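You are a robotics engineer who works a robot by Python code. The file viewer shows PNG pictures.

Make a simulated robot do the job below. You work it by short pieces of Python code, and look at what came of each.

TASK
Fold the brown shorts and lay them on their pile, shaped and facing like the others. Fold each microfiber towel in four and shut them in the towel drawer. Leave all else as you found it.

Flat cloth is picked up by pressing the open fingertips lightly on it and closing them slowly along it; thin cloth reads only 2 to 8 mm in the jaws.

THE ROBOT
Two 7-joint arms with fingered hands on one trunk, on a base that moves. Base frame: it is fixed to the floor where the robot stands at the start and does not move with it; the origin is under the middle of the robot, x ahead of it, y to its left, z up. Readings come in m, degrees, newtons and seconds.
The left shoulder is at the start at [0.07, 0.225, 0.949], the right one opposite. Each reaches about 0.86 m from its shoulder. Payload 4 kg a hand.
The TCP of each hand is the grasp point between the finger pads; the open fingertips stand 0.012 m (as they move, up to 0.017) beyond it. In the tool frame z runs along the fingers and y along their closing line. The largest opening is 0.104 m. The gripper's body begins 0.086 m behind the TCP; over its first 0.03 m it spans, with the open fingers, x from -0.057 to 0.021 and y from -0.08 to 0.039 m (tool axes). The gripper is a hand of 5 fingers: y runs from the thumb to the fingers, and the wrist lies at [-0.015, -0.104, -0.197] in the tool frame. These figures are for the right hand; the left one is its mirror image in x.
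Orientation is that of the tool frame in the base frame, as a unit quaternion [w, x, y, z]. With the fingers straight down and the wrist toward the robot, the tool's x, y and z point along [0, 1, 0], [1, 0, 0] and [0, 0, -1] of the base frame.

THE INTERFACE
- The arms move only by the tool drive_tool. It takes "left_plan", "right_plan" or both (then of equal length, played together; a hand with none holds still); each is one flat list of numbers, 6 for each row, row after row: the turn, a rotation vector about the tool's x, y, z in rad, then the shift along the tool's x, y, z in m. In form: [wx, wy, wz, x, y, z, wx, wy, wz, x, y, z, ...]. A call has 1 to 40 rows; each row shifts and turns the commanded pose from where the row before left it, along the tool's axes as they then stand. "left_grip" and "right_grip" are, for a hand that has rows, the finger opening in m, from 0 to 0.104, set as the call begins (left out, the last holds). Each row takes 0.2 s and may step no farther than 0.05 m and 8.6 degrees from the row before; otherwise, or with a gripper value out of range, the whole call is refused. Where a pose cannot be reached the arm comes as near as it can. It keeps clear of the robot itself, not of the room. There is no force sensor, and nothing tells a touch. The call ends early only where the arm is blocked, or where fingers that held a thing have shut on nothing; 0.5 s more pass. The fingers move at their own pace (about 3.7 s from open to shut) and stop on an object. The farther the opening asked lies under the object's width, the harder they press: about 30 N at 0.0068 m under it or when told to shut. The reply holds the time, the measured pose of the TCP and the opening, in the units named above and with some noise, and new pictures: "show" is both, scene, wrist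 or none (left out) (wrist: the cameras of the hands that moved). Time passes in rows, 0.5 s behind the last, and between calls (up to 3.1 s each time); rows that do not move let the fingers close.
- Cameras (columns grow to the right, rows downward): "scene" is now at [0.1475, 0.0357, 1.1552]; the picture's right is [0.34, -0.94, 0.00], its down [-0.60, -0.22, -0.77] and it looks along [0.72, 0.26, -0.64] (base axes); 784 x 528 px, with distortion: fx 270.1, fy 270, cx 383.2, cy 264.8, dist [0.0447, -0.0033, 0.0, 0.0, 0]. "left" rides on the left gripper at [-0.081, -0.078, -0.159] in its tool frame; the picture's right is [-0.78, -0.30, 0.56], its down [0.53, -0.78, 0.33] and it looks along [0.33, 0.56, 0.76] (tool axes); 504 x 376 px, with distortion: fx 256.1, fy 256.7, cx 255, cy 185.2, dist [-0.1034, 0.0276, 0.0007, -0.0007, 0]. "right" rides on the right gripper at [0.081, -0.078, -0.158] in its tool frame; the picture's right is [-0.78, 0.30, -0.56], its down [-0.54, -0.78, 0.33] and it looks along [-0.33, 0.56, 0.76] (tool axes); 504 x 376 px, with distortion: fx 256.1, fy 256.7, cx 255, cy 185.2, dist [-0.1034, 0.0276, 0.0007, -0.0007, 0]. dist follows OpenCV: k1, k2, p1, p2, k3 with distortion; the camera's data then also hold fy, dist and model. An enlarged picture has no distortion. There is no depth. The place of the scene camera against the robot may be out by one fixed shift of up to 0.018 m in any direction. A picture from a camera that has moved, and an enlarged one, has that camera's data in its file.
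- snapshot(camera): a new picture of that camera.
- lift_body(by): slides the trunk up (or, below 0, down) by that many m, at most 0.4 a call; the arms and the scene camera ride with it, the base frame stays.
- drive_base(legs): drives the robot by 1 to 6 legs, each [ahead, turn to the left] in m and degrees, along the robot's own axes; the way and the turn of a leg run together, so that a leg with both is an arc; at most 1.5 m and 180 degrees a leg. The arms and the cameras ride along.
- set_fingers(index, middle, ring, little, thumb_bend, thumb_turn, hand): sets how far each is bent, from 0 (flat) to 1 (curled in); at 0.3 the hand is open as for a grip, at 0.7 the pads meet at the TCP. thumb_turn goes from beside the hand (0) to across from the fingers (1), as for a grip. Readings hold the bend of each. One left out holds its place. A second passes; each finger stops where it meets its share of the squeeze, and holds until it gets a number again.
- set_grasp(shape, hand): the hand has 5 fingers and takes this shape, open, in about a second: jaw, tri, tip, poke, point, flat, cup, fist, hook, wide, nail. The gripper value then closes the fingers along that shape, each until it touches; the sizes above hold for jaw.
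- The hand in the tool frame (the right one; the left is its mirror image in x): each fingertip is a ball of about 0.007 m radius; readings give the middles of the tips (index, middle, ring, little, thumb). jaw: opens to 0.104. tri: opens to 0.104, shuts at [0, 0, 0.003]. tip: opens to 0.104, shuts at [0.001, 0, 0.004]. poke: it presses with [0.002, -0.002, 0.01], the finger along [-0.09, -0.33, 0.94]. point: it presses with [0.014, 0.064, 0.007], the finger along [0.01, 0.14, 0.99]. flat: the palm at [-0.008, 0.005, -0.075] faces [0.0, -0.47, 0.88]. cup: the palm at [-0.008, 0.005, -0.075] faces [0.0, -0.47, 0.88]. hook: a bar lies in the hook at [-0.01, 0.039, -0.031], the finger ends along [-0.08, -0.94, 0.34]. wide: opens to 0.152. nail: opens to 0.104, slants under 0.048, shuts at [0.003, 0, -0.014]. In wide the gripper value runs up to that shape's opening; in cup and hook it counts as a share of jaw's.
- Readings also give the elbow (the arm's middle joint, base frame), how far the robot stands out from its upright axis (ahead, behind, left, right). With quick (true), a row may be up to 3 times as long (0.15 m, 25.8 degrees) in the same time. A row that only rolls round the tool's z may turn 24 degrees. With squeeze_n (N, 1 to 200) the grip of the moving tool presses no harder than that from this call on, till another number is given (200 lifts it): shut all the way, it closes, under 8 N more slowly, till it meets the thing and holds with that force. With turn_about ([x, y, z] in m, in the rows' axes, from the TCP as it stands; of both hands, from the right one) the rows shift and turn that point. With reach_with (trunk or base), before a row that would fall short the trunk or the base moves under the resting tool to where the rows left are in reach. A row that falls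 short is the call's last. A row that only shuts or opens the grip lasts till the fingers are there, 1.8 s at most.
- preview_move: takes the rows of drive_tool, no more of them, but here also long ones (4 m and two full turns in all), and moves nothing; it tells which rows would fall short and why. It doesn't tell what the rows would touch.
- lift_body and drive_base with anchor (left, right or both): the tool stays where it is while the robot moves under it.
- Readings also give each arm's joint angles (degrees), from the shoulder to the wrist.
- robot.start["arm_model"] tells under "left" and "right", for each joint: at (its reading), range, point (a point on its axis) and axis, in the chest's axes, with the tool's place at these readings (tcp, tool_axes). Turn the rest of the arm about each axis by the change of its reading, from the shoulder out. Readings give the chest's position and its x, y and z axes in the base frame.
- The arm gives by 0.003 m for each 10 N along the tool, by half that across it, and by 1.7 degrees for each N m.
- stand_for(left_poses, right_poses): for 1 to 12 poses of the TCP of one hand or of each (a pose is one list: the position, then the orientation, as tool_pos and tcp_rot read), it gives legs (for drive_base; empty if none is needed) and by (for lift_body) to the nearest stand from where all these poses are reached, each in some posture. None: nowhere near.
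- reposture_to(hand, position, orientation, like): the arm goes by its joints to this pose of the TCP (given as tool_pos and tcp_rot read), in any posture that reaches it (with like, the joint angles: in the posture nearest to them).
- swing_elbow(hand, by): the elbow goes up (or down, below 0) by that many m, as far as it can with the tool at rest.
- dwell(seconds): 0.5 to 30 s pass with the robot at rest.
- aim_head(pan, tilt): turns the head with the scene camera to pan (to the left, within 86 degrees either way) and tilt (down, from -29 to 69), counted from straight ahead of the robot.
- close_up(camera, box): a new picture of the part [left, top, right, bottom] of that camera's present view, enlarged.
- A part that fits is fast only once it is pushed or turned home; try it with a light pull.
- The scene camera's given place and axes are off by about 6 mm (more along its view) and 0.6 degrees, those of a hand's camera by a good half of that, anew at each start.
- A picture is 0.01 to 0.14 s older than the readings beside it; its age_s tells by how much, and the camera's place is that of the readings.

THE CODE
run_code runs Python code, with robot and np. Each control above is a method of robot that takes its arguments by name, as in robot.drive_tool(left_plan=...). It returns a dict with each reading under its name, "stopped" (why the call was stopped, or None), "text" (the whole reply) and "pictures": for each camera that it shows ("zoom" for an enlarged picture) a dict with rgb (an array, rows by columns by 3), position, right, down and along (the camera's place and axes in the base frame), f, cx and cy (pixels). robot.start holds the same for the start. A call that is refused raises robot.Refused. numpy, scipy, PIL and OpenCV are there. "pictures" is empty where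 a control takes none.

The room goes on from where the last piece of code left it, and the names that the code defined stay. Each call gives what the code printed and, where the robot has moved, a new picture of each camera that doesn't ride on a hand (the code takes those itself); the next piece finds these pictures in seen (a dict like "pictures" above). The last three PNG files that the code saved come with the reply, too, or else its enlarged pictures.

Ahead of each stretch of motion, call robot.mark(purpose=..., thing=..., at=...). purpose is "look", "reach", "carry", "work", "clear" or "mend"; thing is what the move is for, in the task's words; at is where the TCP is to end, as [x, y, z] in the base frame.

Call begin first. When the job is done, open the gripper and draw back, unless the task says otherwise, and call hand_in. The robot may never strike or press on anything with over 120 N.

Request:
begin()

```text
The code runs in /workdir/runs/start0.
clock: 0.0
left_tool_pos: [0.4336, 0.4303, 0.9022]
left_tcp_rot: [0.0, 0.707, 0.707, 0.0]
left_opening: 0.1035
left_shape: jaw
left_bend: [0.3, 0.3, 0.3, 0.3, 0.3, 0.97]
left_fingertips: [[-0.0061, 0.0582, 0.0028], [0.0113, 0.0587, 0.0041], [0.0275, 0.0596, -0.0007], [0.0433, 0.0561, -0.0193], [0.0004, -0.0587, 0.0021]]
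left_joint angles: [15.4, 83.7, 19.1, 116.4, 83.6, -90.2, 24.2]
left_elbow: [0.096, 0.554, 0.925]
right_tool_pos: [0.5658, 0.0413, 0.8461]
right_tcp_rot: [0.0, 0.707, 0.708, 0.0]
right_opening: 0.1038
right_shape: jaw
right_bend: [0.3, 0.3, 0.3, 0.3, 0.3, 0.97]
right_fingertips: [[0.0064, 0.0589, 0.0037], [-0.0108, 0.0598, 0.0047], [-0.0283, 0.0589, 0.0009], [-0.0431, 0.0565, -0.0186], [0.0004, -0.0583, 0.0025]]
right_joint angles: [90.7, 10.5, -74.3, 91.8, -125.7, 97.6, -106.3]
right_elbow: [0.398, -0.266, 0.958]
trunk travel left (down, up): [-0.444, 0.496]
robot x, y, heading: [-0.0005, -0.0035, -0.1]
stands out: [0.64, 0.27, 0.62, 0.33]
chest position: [0.0001, 0.0002, 0.9487]
chest axes: [[1.0, 0.0, -0.0002], [0.0, 1.0, -0.0002], [0.0002, 0.0002, 1.0]]
head pan, tilt: [20.0, 39.7]
at 0 s; pictures: scene
```

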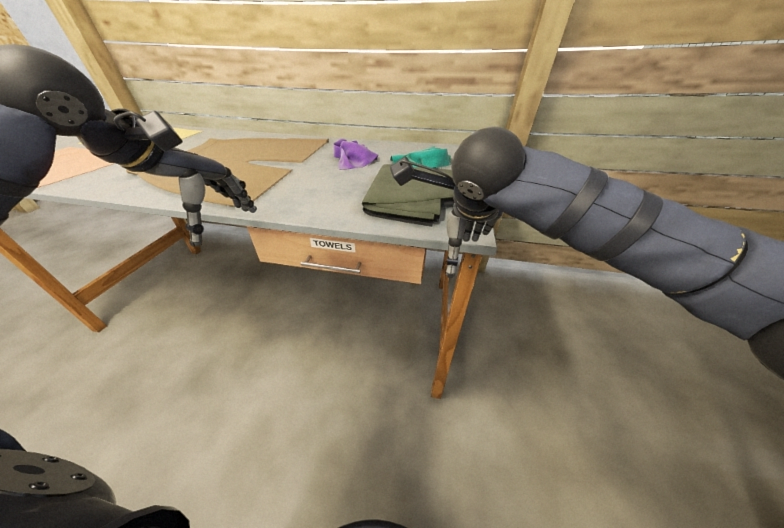

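```python
import numpy as np, cv2, os
from PIL import Image
print(robot.start.keys())
for k,v in robot.start.items():
    if k not in ('pictures',): print(k, v if k!='text' else '')
P=robot.start['pictures']
for k,p in P.items():
    print(k,{a:(b if a!='rgb' else b.shape) for a,b in p.items()})
r=robot.close_up(camera='scene',box=[0,90,260,265])
r=robot.close_up(camera='scene',box=[130,100,390,275])
r=robot.close_up(camera='scene',box=[310,110,510,245])
print(r['text'])
```

```text
dict_keys(['stopped', 'text', 'clock', 'left_tool_pos', 'left_tcp_rot', 'left_opening', 'left_shape', 'left_bend', 'left_fingertips', 'left_joint angles', 'left_elbow', 'right_tool_pos', 'right_tcp_rot', 'right_opening', 'right_shape', 'right_bend', 'right_fingertips', 'right_joint angles', 'right_elbow', 'trunk travel left (down, up)', 'robot x, y, heading', 'stands out', 'chest position', 'chest axes', 'head pan, tilt', 'pictures', 'arm_model'])
stopped None
text 
clock 0.0
left_tool_pos [0.4336, 0.4303, 0.9022]
left_tcp_rot [0.0, 0.707, 0.707, 0.0]
left_opening 0.1035
left_shape jaw
left_bend [0.3, 0.3, 0.3, 0.3, 0.3, 0.97]
left_fingertips [[-0.0061, 0.0582, 0.0028], [0.0113, 0.0587, 0.0041], [0.0275, 0.0596, -0.0007], [0.0433, 0.0561, -0.0193], [0.0004, -0.0587, 0.0021]]
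left_joint angles [15.4, 83.7, 19.1, 116.4, 83.6, -90.2, 24.2]
left_elbow [0.096, 0.554, 0.925]
right_tool_pos [0.5658, 0.0413, 0.8461]
right_tcp_rot [0.0, 0.707, 0.708, 0.0]
right_opening 0.1038
right_shape jaw
right_bend [0.3, 0.3, 0.3, 0.3, 0.3, 0.97]
right_fingertips [[0.0064, 0.0589, 0.0037], [-0.0108, 0.0598, 0.0047], [-0.0283, 0.0589, 0.0009], [-0.0431, 0.0565, -0.0186], [0.0004, -0.0583, 0.0025]]
right_joint angles [90.7, 10.5, -74.3, 91.8, -125.7, 97.6, -106.3]
right_elbow [0.398, -0.266, 0.958]
trunk travel left (down, up) [-0.444, 0.496]
robot x, y, heading [-0.0005, -0.0035, -0.1]
stands out [0.64, 0.27, 0.62, 0.33]
chest position [0.0001, 0.0002, 0.9487]
chest axes [[1.0, 0.0, -0.0002], [0.0, 1.0, -0.0002], [0.0002, 0.0002, 1.0]]
head pan, tilt [20.0, 39.7]
arm_model {'left': {'at': [15.36, 83.72, 19.12, 116.35, 83.59, -90.24, 24.15], 'range': [[-66.0, 170.0], [-23.0, 147.0], [-147.0, 147.0], [2.0, 144.0], [-164.0, 164.0], [-115.0, 115.0], [-172.0, 172.0]], 'point': [[0.0699, 0.1548, 0.0001], [0.0699, 0.2248, 0.0001], [0.0727, 0.3232, -0.0103], [0.0959, 0.5535, -0.0233], [0.1758, 0.5311, 0.0346], [0.3289, 0.4448, 0.1511], [0.362, 0.4448, 0.1072]], 'axis': [[0.0, -1.0, -0.0002], [0.9642, -0.0001, 0.2651], [-0.029, -0.994, 0.1052], [0.5648, -0.1031, -0.8188], [-0.7261, 0.4093, -0.5525], [-0.3266, -0.9124, -0.2466], [-0.602, -0.0003, 0.7985]], 'slides': [False, False, False, False, False, False, False], 'tcp': [0.4334, 0.4299, -0.0462], 'tool_axes': [[-0.0001, 1.0, 0.0004], [1.0, 0.0001, 0.0002], [0.0002, 0.0004, -1.0]]}, 'right': {'at': [90.73, 10.46, -74.27, 91.8, -125.69, 97.63, -106.29], 'range': [[-66.0, 170.0], [-23.0, 147.0], [-147.0, 147.0], [2.0, 144.0], [-164.0, 164.0], [-115.0, 115.0], [-172.0, 172.0]], 'point': [[0.0699, -0.1552, 0.0], [0.0699, -0.2252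, 0.0], [0.1672, -0.2432, 0.0013], [0.3978, -0.2662, 0.0097], [0.4314, -0.1748, 0.0372], [0.461, 0.0258, 0.0947], [0.4941, 0.0259, 0.0508]], 'axis': [[0.0, -1.0, -0.0002], [0.0129, 0.0002, -0.9999], [0.9833, -0.1816, 0.0126], [-0.0616, -0.2669, 0.9618], [0.1403, 0.9517, 0.2731], [-0.7666, 0.2789, -0.5783], [0.6024, 0.0007, -0.7982]], 'slides': [False, False, False, False, False, False, False], 'tcp': [0.5656, 0.0409, -0.1024], 'tool_axes': [[-0.0018, 1.0, -0.0004], [1.0, 0.0018, 0.0008], [0.0008, -0.0004, -1.0]]}}
scene {'position': array([0.1475, 0.0357, 1.1552]), 'right': array([ 3.424e-01, -9.396e-01,  1.000e-04]), 'down': array([-0.6   , -0.2188, -0.7695]), 'along': array([ 0.723 ,  0.2634, -0.6387]), 'f': 270.1, 'cx': 383.2, 'cy': 264.8, 'fy': 270.0, 'dist': array([ 0.0447, -0.0033,  0.    ,  0.    ,  0.    ]), 'model': 'radial', 'age_s': 0.03, 'rgb': (528, 784, 3)}
right {'position': array([0.4875, 0.1222, 1.0049]), 'right': array([ 0.2983, -0.7754,  0.5567]), 'down': array([-0.7762, -0.5364, -0.3313]), 'along': array([ 0.5554, -0.3333, -0.7618]), 'f': 256.1, 'cx': 255.0, 'cy': 185.2, 'fy': 256.7, 'dist': array([-0.1034,  0.0276,  0.0007, -0.0007,  0.    ]), 'model': 'radial', 'age_s': 0.045, 'rgb': (376, 504, 3)}
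left {'position': array([0.355 , 0.3498, 1.0611]), 'right': array([-0.2966, -0.7759, -0.5568]), 'down': array([-0.7776,  0.5347, -0.3307]), 'along': array([ 0.5544,  0.3349, -0.7619]), 'f': 256.1, 'cx': 255.0, 'cy': 185.2, 'fy': 256.7, 'dist': array([-0.1034,  0.0276,  0.0007, -0.0007,  0.    ]), 'model': 'radial', 'age_s': 0.043, 'rgb': (376, 504, 3)}
3.95 times; it has an f, cx and cy of its own
at 0 s; pictures: 002_zoom.png, 003_zoom.png, 004_zoom.png
```

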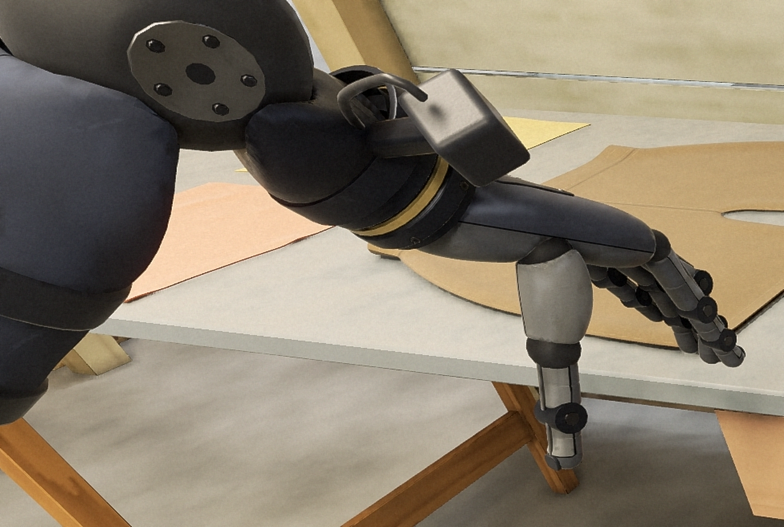

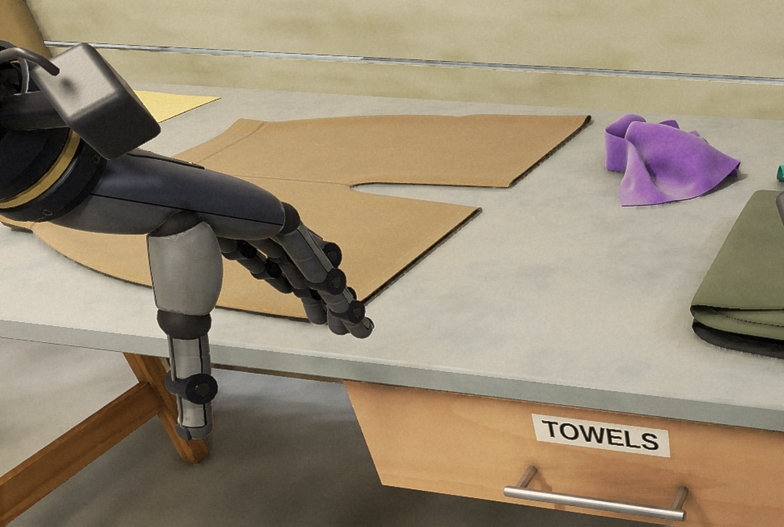

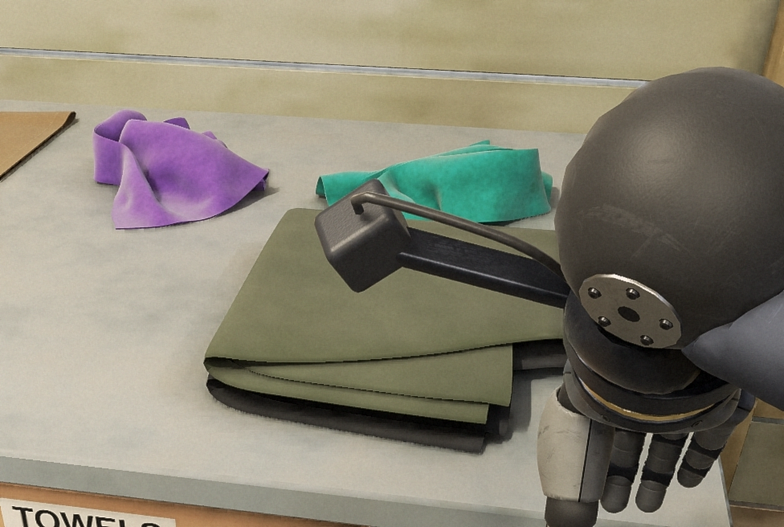

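```python
def save(p,name,scale=1):
    im=Image.fromarray(p['rgb'] if isinstance(p,dict) else p)
    if scale!=1: im=im.resize((int(im.width*scale),int(im.height*scale)),Image.LANCZOS)
    im.save(name)
save(P['left'],'l.png',2); save(P['right'],'r.png',2)
print(os.listdir('.'))
```

```text
['now.json', '.link', 'r.png', '.new', '.mark', '.shown', 'l.png', 'printed.txt', 'pics']
at 0 s; pictures: l.png, r.png
```

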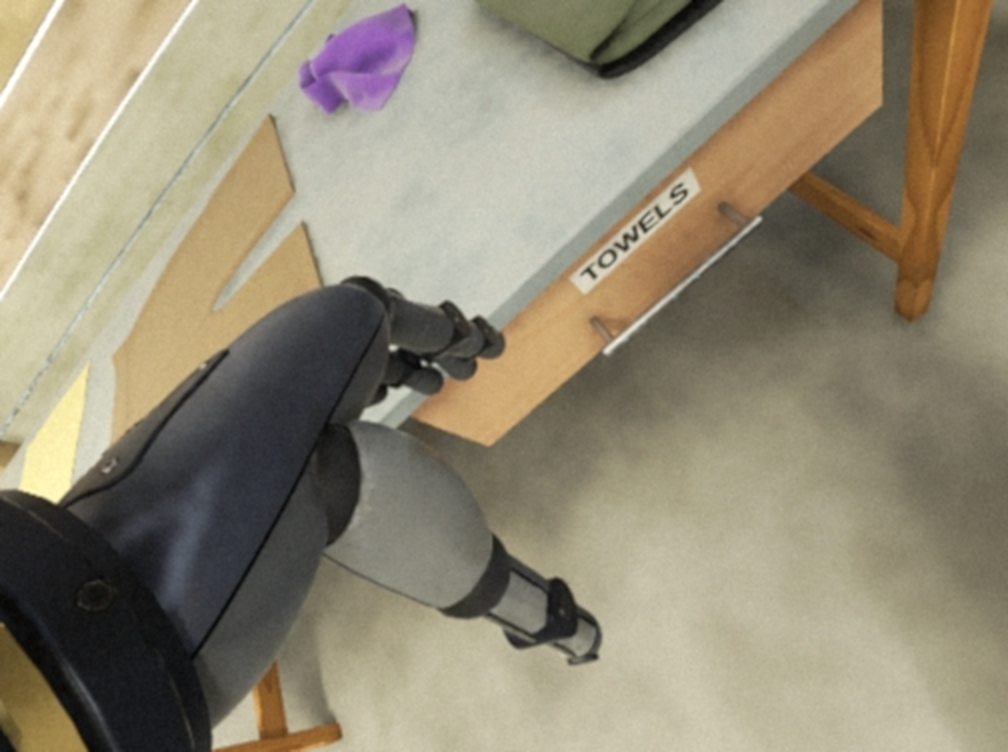

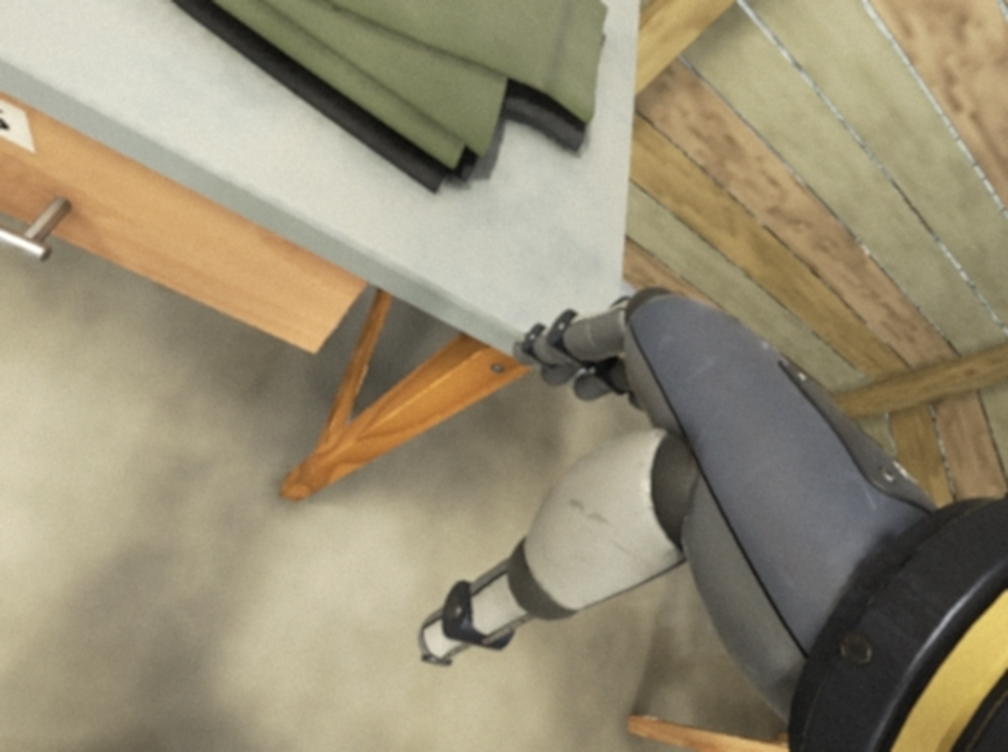

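```python
def Kof(p):
    return np.array([[p['f'],0,p['cx']],[0,p.get('fy',p['f']) or p['f'],p['cy']],[0,0,1.]])
def distof(p):
    d=p.get('dist',None)
    return np.zeros(5) if d is None else np.array(d,float)
def ray(p,u,v):
    n=cv2.undistortPointsIter(np.array([[[u,v]]],float),Kof(p),distof(p),None,None,(cv2.TERM_CRITERIA_COUNT|cv2.TERM_CRITERIA_EPS,50,1e-9))[0,0]
    d=np.array(p['right'])*n[0]+np.array(p['down'])*n[1]+np.array(p['along'])
    return np.array(p['position'],float),d/np.linalg.norm(d)
def onz(p,u,v,z):
    o,d=ray(p,u,v); return o+d*(z-o[2])/d[2]
def proj(p,X):
    X=np.atleast_2d(np.array(X,float))-np.array(p['position'])
    R=np.array([p['right'],p['down'],p['along']]); C=X@R.T
    uv,_=cv2.projectPoints(C,np.zeros(3),np.zeros(3),Kof(p),distof(p))
    return uv[:,0,:]
def tri(*obs):
    A=np.zeros((3,3));b=np.zeros(3);rs=[]
    for p,u,v in obs:
        o,d=ray(p,u,v);M=np.eye(3)-np.outer(d,d);A+=M;b+=M@o;rs.append((o,d))
    X=np.linalg.solve(A,b)
    return X,[float(np.linalg.norm(np.cross(X-o,d))) for o,d in rs]
np.set_printoptions(precision=4,suppress=True)
S0=P['scene'];L0=P['left'];R0=P['right']
print('shorts far leg outer corner',tri((S0,326,139),(L0,136,57.5)))
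print('shorts far leg inner corner',tri((S0,300,161.5),(L0,147.5,95.5)))
print('shorts near leg inner corner',tri((S0,289.5,169),(L0,152,111)))
print('drawer bottom left',tri((S0,258,261),(L0,245,222)))
print('drawer bottom right',tri((S0,421,283),(L0,440.5,52),(R0,158,176)))
print('handle left end',tri((S0,298,263),(L0,302,175.5)))
print('handle right end',tri((S0,360,271),(L0,380,109.5),(R0,23,127)))
print('foot',tri((S0,437,397),(L0,454,160),(R0,146,248)))
r=robot.close_up(camera='scene',box=[350,170,510,278])
r=robot.close_up(camera='scene',box=[0,120,120,220])
r=robot.close_up(camera='scene',box=[230,210,440,300])
```

```text
shorts far leg outer corner (array([1.2414, 0.6976, 0.8127]), [0.007101268351270114, 0.007101268351270066])
shorts far leg inner corner (array([0.9727, 0.6549, 0.8098]), [0.006020181041203193, 0.0060201810412034455])
shorts near leg inner corner (array([0.8832, 0.6363, 0.8156]), [0.00671359623085595, 0.006713596230855652])
drawer bottom left (array([0.5753, 0.5603, 0.684 ]), [0.002926651203149802, 0.0029266512031498474])
drawer bottom right (array([0.6571, 0.1193, 0.6639]), [0.006993268372261392, 0.005524798057462581, 0.004287151461146121])
handle left end (array([0.5667, 0.4171, 0.7238]), [0.0020668338335324216, 0.002066833833532535])
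handle right end (array([0.6005, 0.2631, 0.7078]), [0.007294017539013394, 0.005239740325695892, 0.005427757154265208])
foot (array([ 0.7118,  0.0085, -0.0119]), [0.012392997988923675, 0.013105497873463665, 0.011175464941818956])
at 0 s; pictures: 005_zoom.png, 006_zoom.png, 007_zoom.png
```

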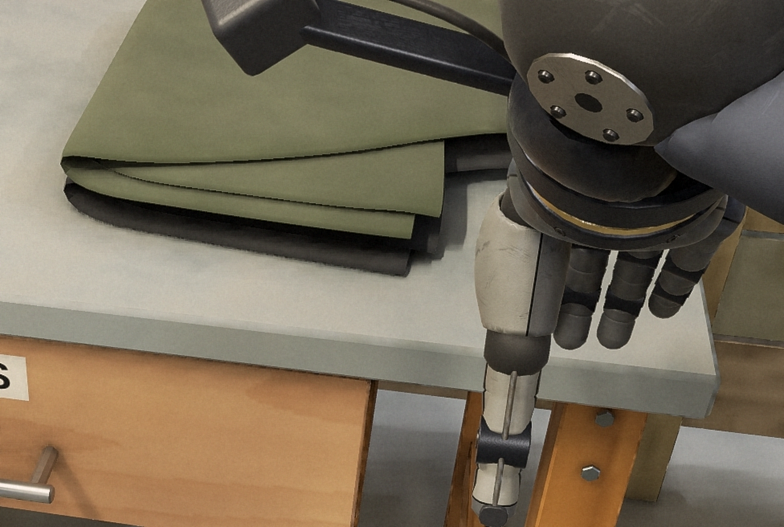

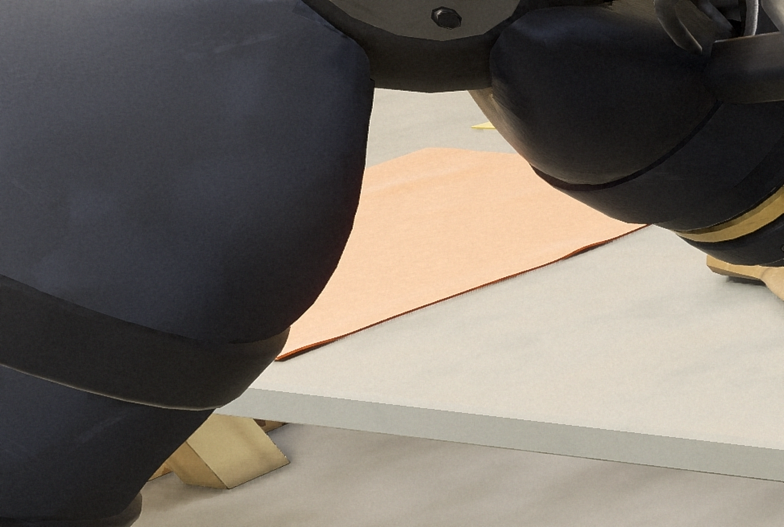

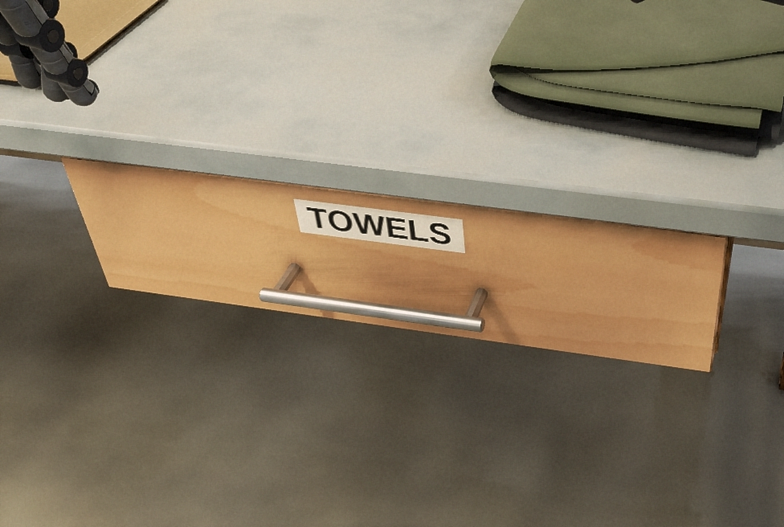

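```python
def topview(p,z,x0,x1,y0,y1,res=0.002,name=None,grid=0.1,T=None):
    # image: up = +x, left = +y ; T=(origin xy, heading rad) for a local frame
    H=int(round((x1-x0)/res));W=int(round((y1-y0)/res))
    xs=x1-(np.arange(H)+.5)*res; ys=y1-(np.arange(W)+.5)*res
    X,Y=np.meshgrid(xs,ys,indexing='ij')
    if T is not None:
        c,s=np.cos(T[1]),np.sin(T[1]); X,Y=T[0][0]+c*X-s*Y,T[0][1]+s*X+c*Y
    Pn=np.stack([X,Y,np.full_like(X,z)],-1).reshape(-1,3)-np.array(p['position'])
    C=Pn@np.array([p['right'],p['down'],p['along']]).T
    bad=C[:,2]<0.02
    a=C[:,0]/np.maximum(C[:,2],.02);b=C[:,1]/np.maximum(C[:,2],.02);r2=a*a+b*b
    k=distof(p);f=1+k[0]*r2+k[1]*r2*r2+k[4]*r2**3
    ad=a*f+2*k[2]*a*b+k[3]*(r2+2*a*a);bd=b*f+k[2]*(r2+2*b*b)+2*k[3]*a*b
    K=Kof(p);u=K[0,0]*ad+K[0,2];v=K[1,1]*bd+K[1,2]
    bad|=r2>4.0
    u[bad]=-9;v[bad]=-9
    im=cv2.remap(p['rgb'],u.reshape(H,W).astype(np.float32),v.reshape(H,W).astype(np.float32),cv2.INTER_CUBIC)
    im=np.ascontiguousarray(im)
    if grid:
        ov=im.copy()
        for x in np.arange(np.ceil(x0/grid-1e-6)*grid,x1,grid):
            r=int((x1-x)/res);cv2.line(ov,(0,r),(W,r),(0,0,255),1)
        for y in np.arange(np.ceil(y0/grid-1e-6)*grid,y1,grid):
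            c=int((y1-y)/res);cv2.line(ov,(c,0),(c,H),(0,0,255),1)
        im=cv2.addWeighted(im,.72,ov,.28,0)
        for x in np.arange(np.ceil(x0/grid-1e-6)*grid,x1,grid):
            r=int((x1-x)/res);cv2.putText(im,'%.2f'%x,(2,r-2),0,.4,(255,0,0),1)
        for y in np.arange(np.ceil(y0/grid-1e-6)*grid,y1,grid):
            c=int((y1-y)/res);cv2.putText(im,'%.2f'%y,(c+2,12),0,.4,(255,0,0),1)
    if name: Image.fromarray(im).save(name)
    return im
topview(S0,0.805,0.2,1.5,-0.3,2.0,0.002,'t.png');
for uv in [(497,252),(420,241),(250,221),(34,194),(230,131),(400,143)]: print(uv,onz(S0,*uv,0.805))
```

```text
(497, 252) [ 0.6674 -0.0335  0.805 ]
(420, 241) [0.652  0.1306 0.805 ]
(250, 221) [0.5908 0.5498 0.805 ]
(34, 194) [0.5019 1.177  0.805 ]
(230, 131) [1.2317 1.2073 0.805 ]
(400, 143) [1.3507 0.3962 0.805 ]
at 0 s; pictures: t.png
```

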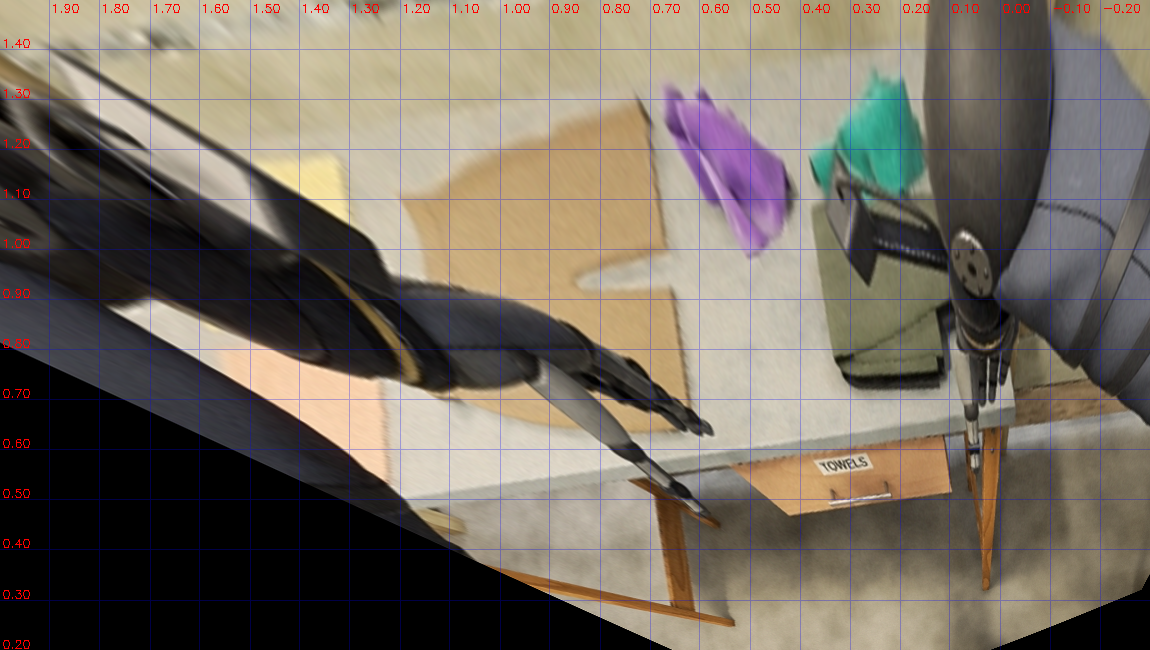

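```python
robot.mark(purpose='look',thing='the table with shorts, pile and towels',at=[0.566,0.041,1.196])
r=robot.lift_body(by=0.35)
print(r['text'])
S1=robot.snapshot(camera='scene')['pictures']['scene']
topview(S1,0.805,0.2,1.5,-0.3,2.0,0.002,'t.png');
```

```text
clock: 5.2
left_tool_pos: [0.4336, 0.4301, 1.2515]
left_tcp_rot: [0.0, 0.707, 0.707, 0.0]
left_opening: 0.1035
left_shape: jaw
left_bend: [0.3, 0.3, 0.3, 0.3, 0.3, 0.97]
left_fingertips: [[-0.0061, 0.0582, 0.0028], [0.0113, 0.0587, 0.0041], [0.0275, 0.0596, -0.0007], [0.0433, 0.0561, -0.0193], [0.0004, -0.0587, 0.0021]]
left_joint angles: [15.0, 83.6, 19.5, 116.5, 83.5, -90.3, 24.2]
left_elbow: [0.096, 0.554, 1.275]
right_tool_pos: [0.5662, 0.0411, 1.1951]
right_tcp_rot: [0.001, 0.707, 0.708, -0.001]
right_opening: 0.1038
right_shape: jaw
right_bend: [0.3, 0.3, 0.3, 0.3, 0.3, 0.97]
right_fingertips: [[0.0064, 0.0589, 0.0037], [-0.0108, 0.0598, 0.0047], [-0.0283, 0.0589, 0.0009], [-0.0431, 0.0565, -0.0186], [0.0004, -0.0583, 0.0025]]
right_joint angles: [90.8, 10.6, -74.5, 91.8, -125.6, 97.4, -106.2]
right_elbow: [0.398, -0.266, 1.309]
trunk travel left (down, up): [-0.794, 0.146]
robot x, y, heading: [-0.0005, -0.0035, -0.1]
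stands out: [0.64, 0.27, 0.62, 0.33]
chest position: [0.0004, 0.0004, 1.299]
chest axes: [[1.0, 0.0, -0.0003], [0.0, 1.0, -0.0003], [0.0003, 0.0003, 1.0]]
head pan, tilt: [20.0, 39.7]
at 5 s; pictures: scene, t.png
```

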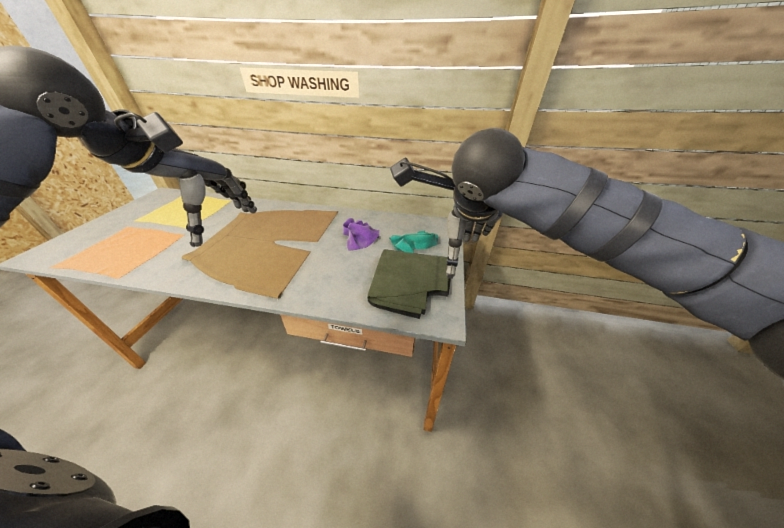

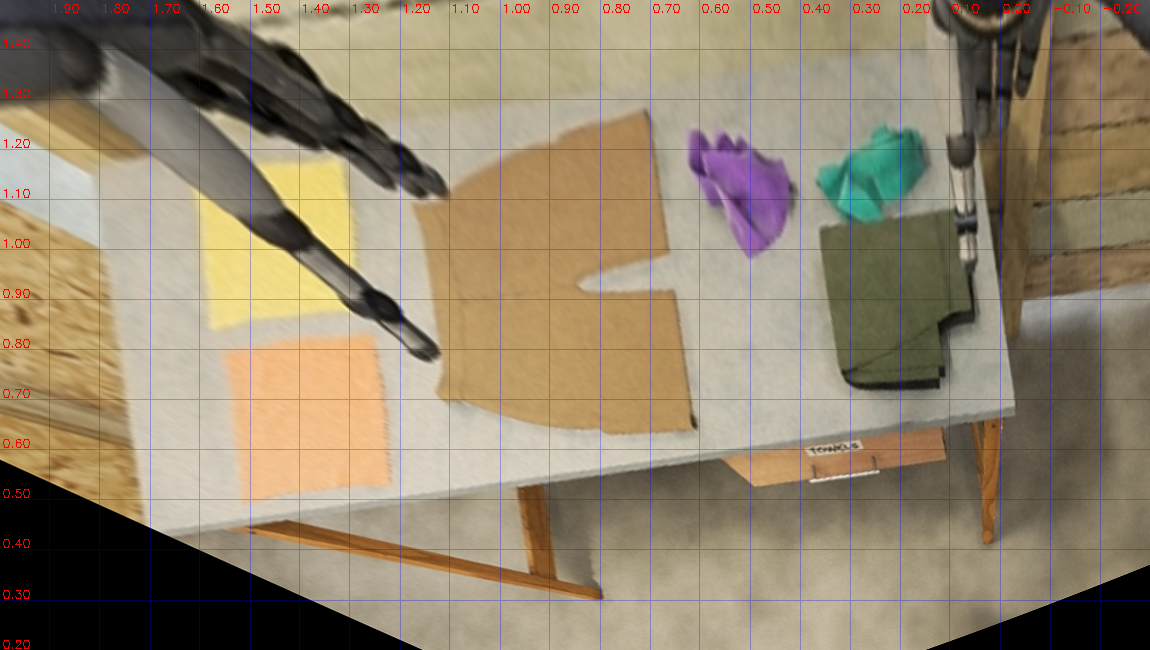

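```python
Zp=robot.close_up(camera='scene',box=[345,235,477,324])['pictures']['zoom']
Zr=robot.close_up(camera='scene',box=[325,195,457,284])['pictures']['zoom']
Zt=robot.close_up(camera='scene',box=[45,170,245,305])['pictures']['zoom']
```

```text
at 5 s; pictures: 011_zoom.png, 012_zoom.png, 013_zoom.png
```

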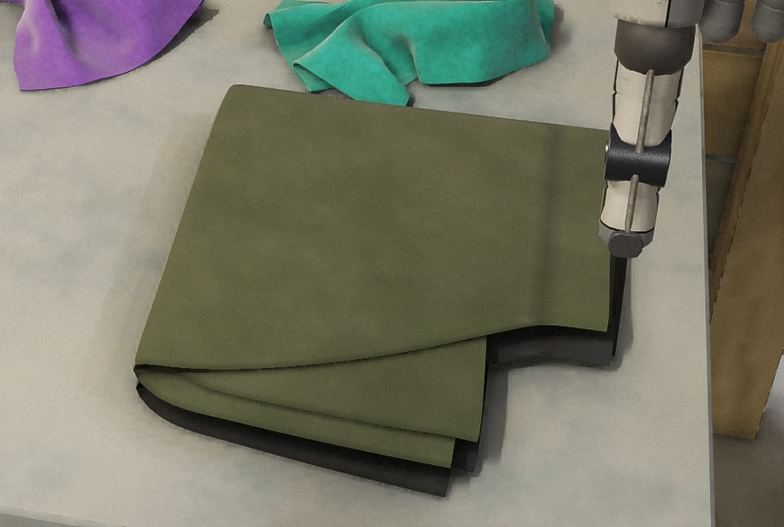

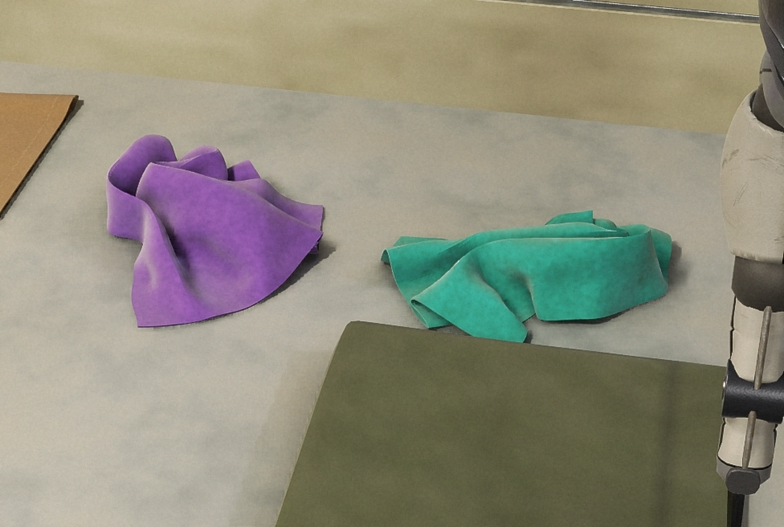

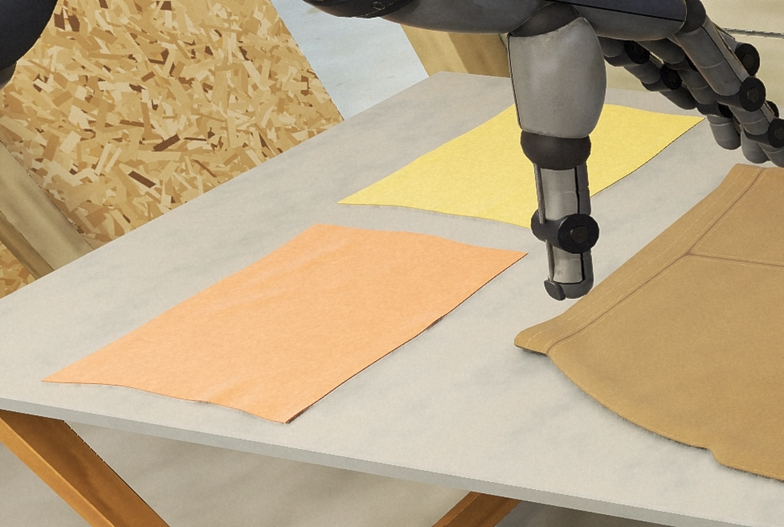

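```python
ZT=0.805
a=onz(S1,465.5,343,ZT);b=onz(S1,0,267,ZT);c=onz(S1,280,311,ZT)
print(a,b,c)
th=np.arctan2(a[0]-b[0],b[1]-a[1]);print(np.degrees(th))
TT=(a[:2].copy(),th)
topview(S1,ZT,-0.15,0.85,-0.15,1.9,0.0016,'t.png',T=TT);
Zs=robot.close_up(camera='scene',box=[170,190,350,311])['pictures']['zoom']
topview(Zs,ZT,-0.02,0.78,0.55,1.35,0.001,'t2.png',T=TT);
topview(Zp,ZT+0.03,0,0.55,-0.02,0.53,0.0007,'t3.png',T=TT,grid=0.05);
```

```text
[ 0.6805 -0.0323  0.805 ] [0.4342 1.6749 0.805 ] [0.5948 0.566  0.805 ]
8.208887630976832
at 5 s; pictures: t.png, t2.png, t3.png
```

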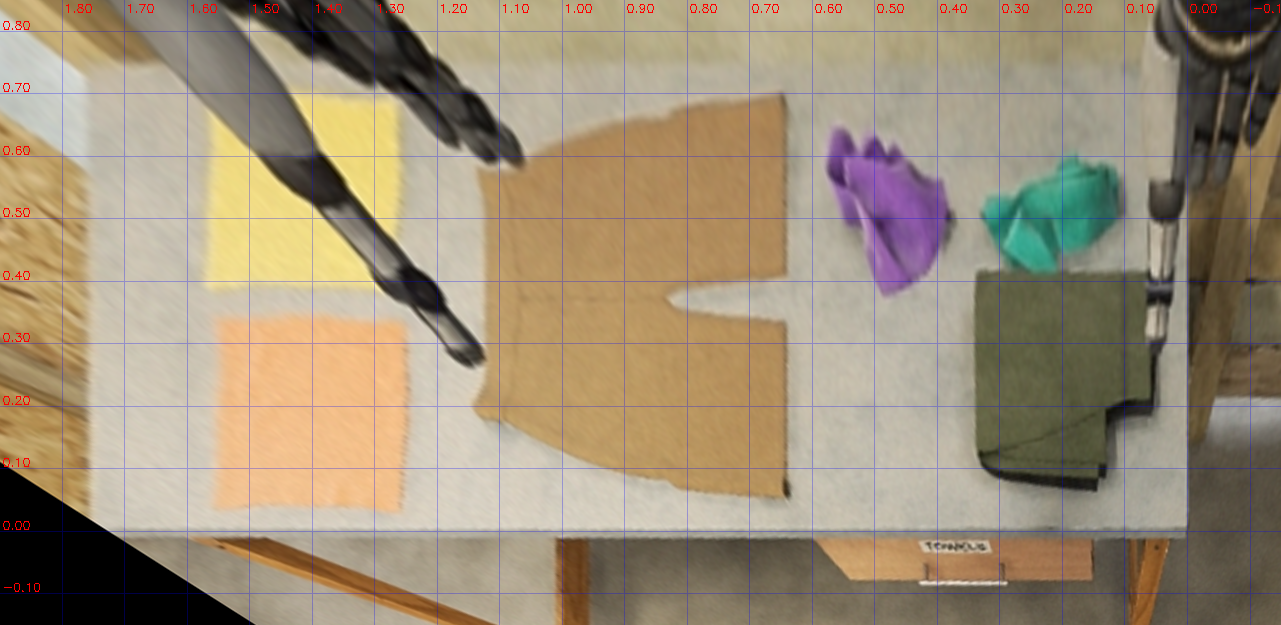

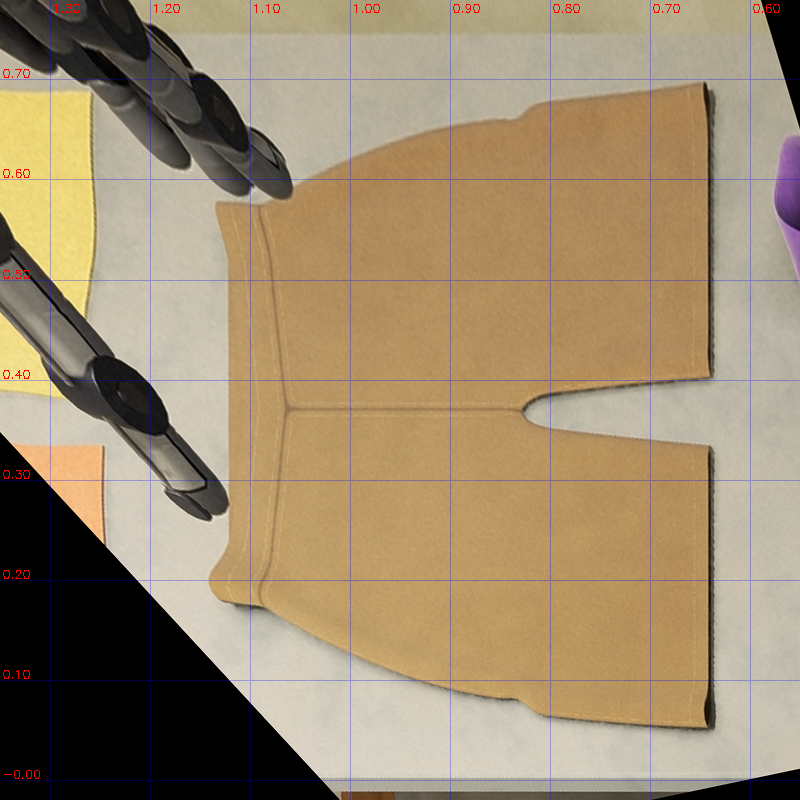

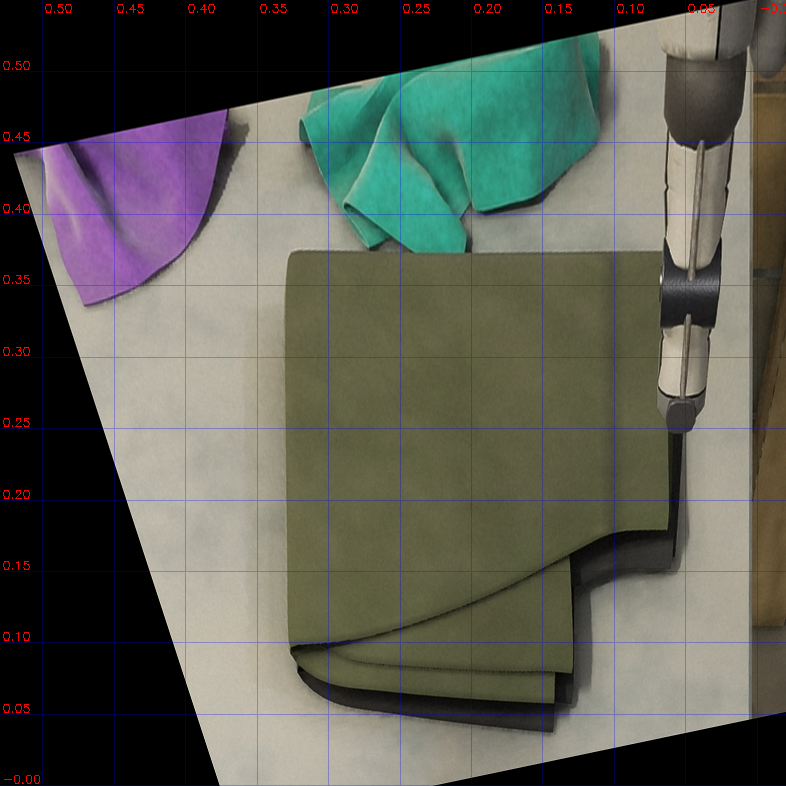

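```python
robot.mark(purpose='look',thing='the floor on the way to the shorts',at=[0.566,0.041,1.196])
r=robot.aim_head(pan=55,tilt=62)
S2=r['pictures']['scene']
print({a:b for a,b in S2.items() if a!='rgb'})
topview(S2,0.0,-1.0,1.4,-0.8,2.4,0.004,'t.png',grid=0.2);
```

```text
{'position': array([0.0935, 0.0621, 1.4701]), 'right': array([ 0.8194, -0.5732,  0.    ]), 'down': array([-0.5064, -0.7239, -0.4686]), 'along': array([ 0.2686,  0.384 , -0.8834]), 'f': 270.1, 'cx': 383.2, 'cy': 264.8, 'fy': 270.0, 'dist': array([ 0.0447, -0.0033,  0.    ,  0.    ,  0.    ]), 'model': 'radial', 'age_s': 0.027}
at 7 s; pictures: scene, t.png
```

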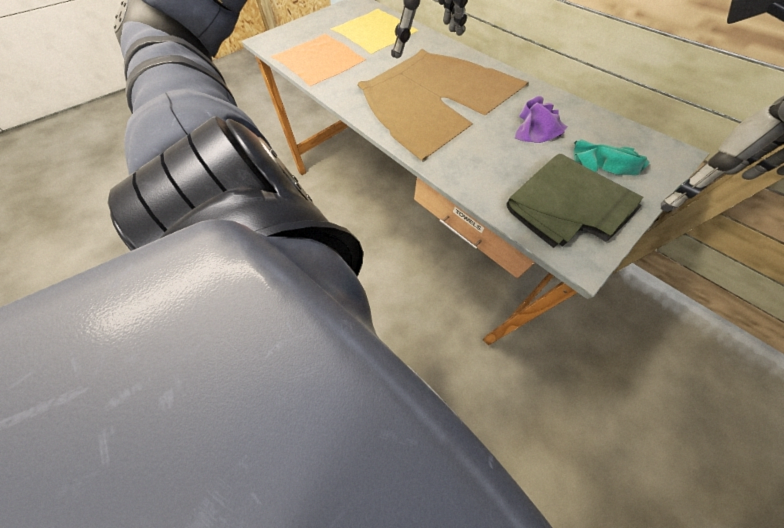

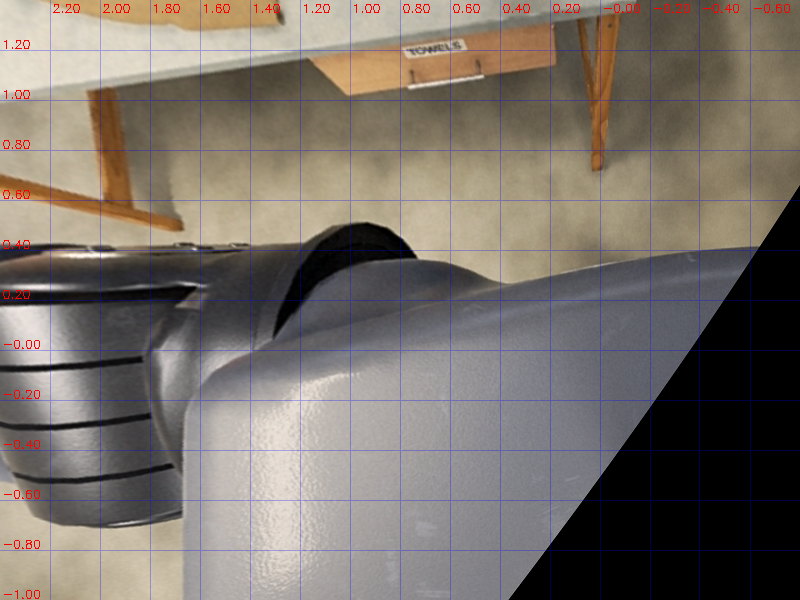

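```python
from scipy.spatial.transform import Rotation as Rot, Slerp
from scipy.optimize import least_squares
AM=robot.start['arm_model']
def fk(h,q,full=False):
    m=AM[h];R=np.eye(3);t=np.zeros(3);pts=[]
    for i in range(7):
        a=np.array(m['axis'][i]);a=a/np.linalg.norm(a);p=np.array(m['point'][i])
        pts.append(R@p+t)
        Ri=Rot.from_rotvec(a*np.radians(q[i]-m['at'][i])).as_matrix()
        t=R@(p-Ri@p)+t;R=R@Ri
    Rt=R@np.array(m['tool_axes']).T
    return (R@np.array(m['tcp'])+t,Rt,pts) if full else (R@np.array(m['tcp'])+t,Rt)
def q2R(q): return Rot.from_quat([q[1],q[2],q[3],q[0]]).as_matrix()
def R2q(R):
    q=Rot.from_matrix(R).as_quat();return [float(q[3]),float(q[0]),float(q[1]),float(q[2])]
def Rz(d): return Rot.from_euler('z',d,degrees=True).as_matrix()
def Rx(d): return Rot.from_euler('x',d,degrees=True).as_matrix()
def Ry(d): return Rot.from_euler('y',d,degrees=True).as_matrix()
RD=np.array([[0,1,0],[1,0,0],[0,0,-1.]]).T
ST=r
def upd(r):
    global ST
    if 'left_tool_pos' in r: ST=r
    return r
print(fk('left',ST['left_joint angles']),fk('right',ST['right_joint angles']))
# better table estimate from the three scene views + hand views
obs={'near hem outer':[(S0,253.5,207),(S1,278,298),(S2,423,161)],
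     'near hem inner':[(S0,289.5,169),(S1,310,251),(S2,472,124)],
     'far hem outer':[(S0,326,139),(S1,336.5,211),(S2,528,82)],
     'table corner':[(S0,497,251),(S1,465.5,342),(S2,592,296)]}
for k,o in obs.items(): print(k,tri(*o))
Zc=robot.close_up(camera='scene',box=[500,85,660,193])['pictures']['zoom']
Zd=robot.close_up(camera='scene',box=[265,0,425,108])['pictures']['zoom']
```

```text
(array([ 0.4333,  0.4297, -0.0468]), array([[-0.0002,  1.    , -0.0006],
       [ 1.    ,  0.0002, -0.0005],
       [-0.0005, -0.0006, -1.    ]])) (array([ 0.5657,  0.0407, -0.1033]), array([[-0.0015,  1.    ,  0.0004],
       [ 1.    ,  0.0015, -0.0014],
       [-0.0014,  0.0004, -1.    ]]))
near hem outer (array([0.651 , 0.6078, 0.8   ]), [0.012534555619811271, 0.00771283320597985, 0.004875099421403624])
near hem inner (array([0.9055, 0.646 , 0.814 ]), [0.004076746652420558, 0.00392150007867781, 0.0016802889100381896])
far hem outer (array([1.2574, 0.7015, 0.8167]), [0.004599572754361932, 0.0012924477239064439, 0.003440290508892993])
table corner (array([ 0.6978, -0.0344,  0.7874]), [0.002519683809404074, 0.0008166696847296164, 0.0017936738620367954])
at 7 s; pictures: 017_zoom.png, 018_zoom.png
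```

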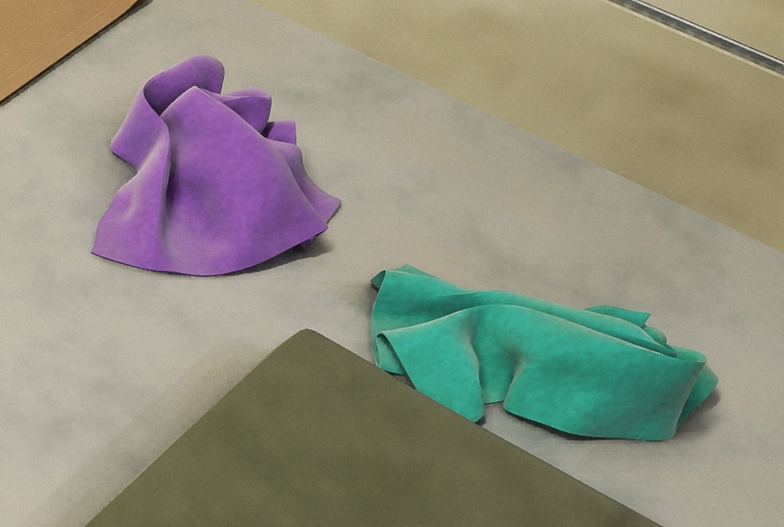

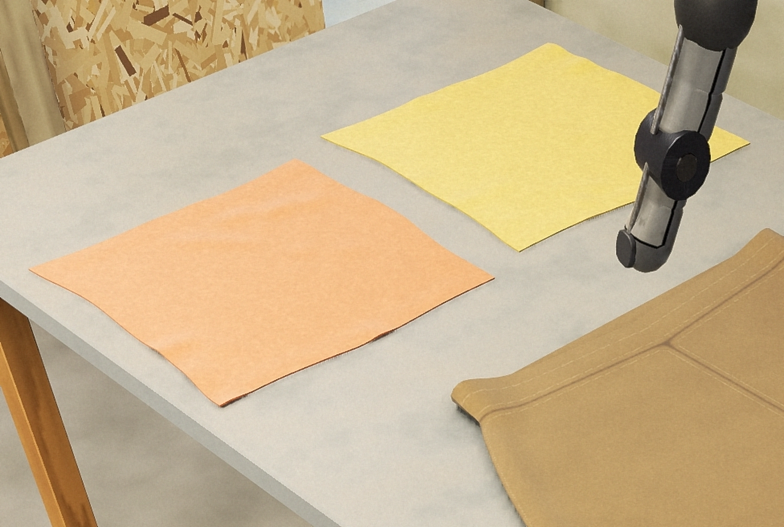

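```python
def T2B(u,v,z=None):
    c,s=np.cos(TT[1]),np.sin(TT[1]);p=[TT[0][0]+c*u-s*v,TT[0][1]+s*u+c*v]
    return np.array(p if z is None else p+[z])
def B2T(p):
    c,s=np.cos(TT[1]),np.sin(TT[1]);d=np.array(p[:2])-TT[0]
    return np.array([c*d[0]+s*d[1],-s*d[0]+c*d[1]]+list(p[2:]))
def simlegs(pose,legs):
    x,y,h=pose;h=np.radians(h)
    for d,t in legs:
        t=np.radians(t)
        if abs(t)<1e-6: x+=d*np.cos(h);y+=d*np.sin(h)
        else:
            x+=d/t*(np.sin(h+t)-np.sin(h));y+=-d/t*(np.cos(h+t)-np.cos(h))
        h+=t
    return np.array([x,y,np.degrees(h)])
def base(): return np.array(ST['robot x, y, heading'])
goal=np.r_[T2B(-0.42,0.813),22.0]
sol=least_squares(lambda z:(simlegs(base(),[[0,z[0]],[z[1],0],[0.25,z[2]]])-goal)*[1,1,.01],[85,.5,-60]).x
legs=[[0,float(sol[0])],[float(sol[1]),0],[0.25,float(sol[2])]];print(goal,legs)
robot.mark(purpose='reach',thing='brown shorts',at=[0.66,0.96,1.196])
r=upd(robot.drive_base(legs=legs));print(r['text'])
r=upd(robot.aim_head(pan=0,tilt=55));S3=r['pictures']['scene']
print(B2T(base()[:2]))
```

```text
[ 0.1487  0.7124 22.    ] [[0, 88.51993318207809], [0.5221130664665521, 0], [0.25, -66.41993318207874]]
clock: 16.5
left_tool_pos: [0.401, 1.2683, 1.2527]
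left_tcp_rot: [0.001, 0.565, 0.825, 0.0]
left_opening: 0.1035
left_shape: jaw
left_bend: [0.3, 0.3, 0.3, 0.3, 0.3, 0.97]
left_fingertips: [[-0.0061, 0.0582, 0.0028], [0.0113, 0.0587, 0.0041], [0.0275, 0.0596, -0.0007], [0.0433, 0.0561, -0.0193], [0.0004, -0.0587, 0.0021]]
left_joint angles: [15.2, 83.7, 19.4, 116.3, 83.6, -90.3, 24.1]
left_elbow: [0.043, 1.261, 1.275]
right_tool_pos: [0.6654, 0.9528, 1.1963]
right_tcp_rot: [0.001, 0.564, 0.826, 0.0]
right_opening: 0.1038
right_shape: jaw
right_bend: [0.3, 0.3, 0.3, 0.3, 0.3, 0.97]
right_fingertips: [[0.0064, 0.0589, 0.0037], [-0.0108, 0.0598, 0.0047], [-0.0283, 0.0589, 0.0009], [-0.0431, 0.0565, -0.0186], [0.0004, -0.0583, 0.0025]]
right_joint angles: [90.9, 10.6, -74.5, 91.8, -125.5, 97.4, -106.2]
right_elbow: [0.621, 0.605, 1.31]
trunk travel left (down, up): [-0.794, 0.146]
robot x, y, heading: [0.1542, 0.7065, 21.2]
stands out: [0.64, 0.27, 0.62, 0.33]
chest position: [0.1526, 0.7103, 1.299]
chest axes: [[0.9324, 0.3615, 0.0004], [-0.3615, 0.9324, -0.0008], [-0.0007, 0.0006, 1.0]]
head pan, tilt: [55.0, 62.0]
[-0.4154  0.8064]
at 18 s; pictures: scene
```

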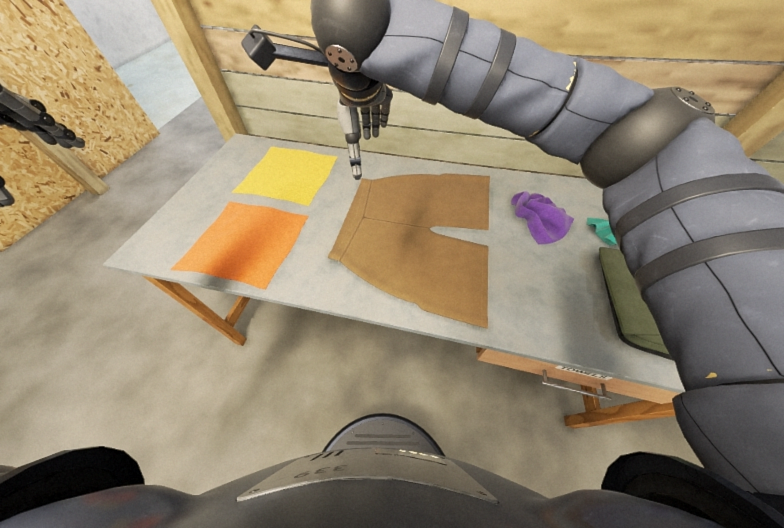

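```python
print({a:b for a,b in S3.items() if a!='rgb'})
Z3a=robot.close_up(camera='scene',box=[310,160,530,340])['pictures']['zoom']
Z3b=robot.close_up(camera='scene',box=[95,125,345,300])['pictures']['zoom']
L3=robot.snapshot(camera='left')['pictures']['left'];R3=robot.snapshot(camera='right')['pictures']['right']
save(Z3a,'a.png');save(Z3b,'b.png')
Image.fromarray(np.hstack([L3['rgb'],R3['rgb']])).resize((1512,564),Image.LANCZOS).save('c.png')
```

```text
{'position': array([0.2801, 0.759 , 1.4801]), 'right': array([ 0.3603, -0.9328,  0.0002]), 'down': array([-0.7638, -0.2952, -0.574 ]), 'along': array([ 0.5355,  0.2067, -0.8188]), 'f': 270.1, 'cx': 383.2, 'cy': 264.8, 'fy': 270.0, 'dist': array([ 0.0447, -0.0033,  0.    ,  0.    ,  0.    ]), 'model': 'radial', 'age_s': 0.036}
at 18 s; pictures: a.png, b.png, c.png
```

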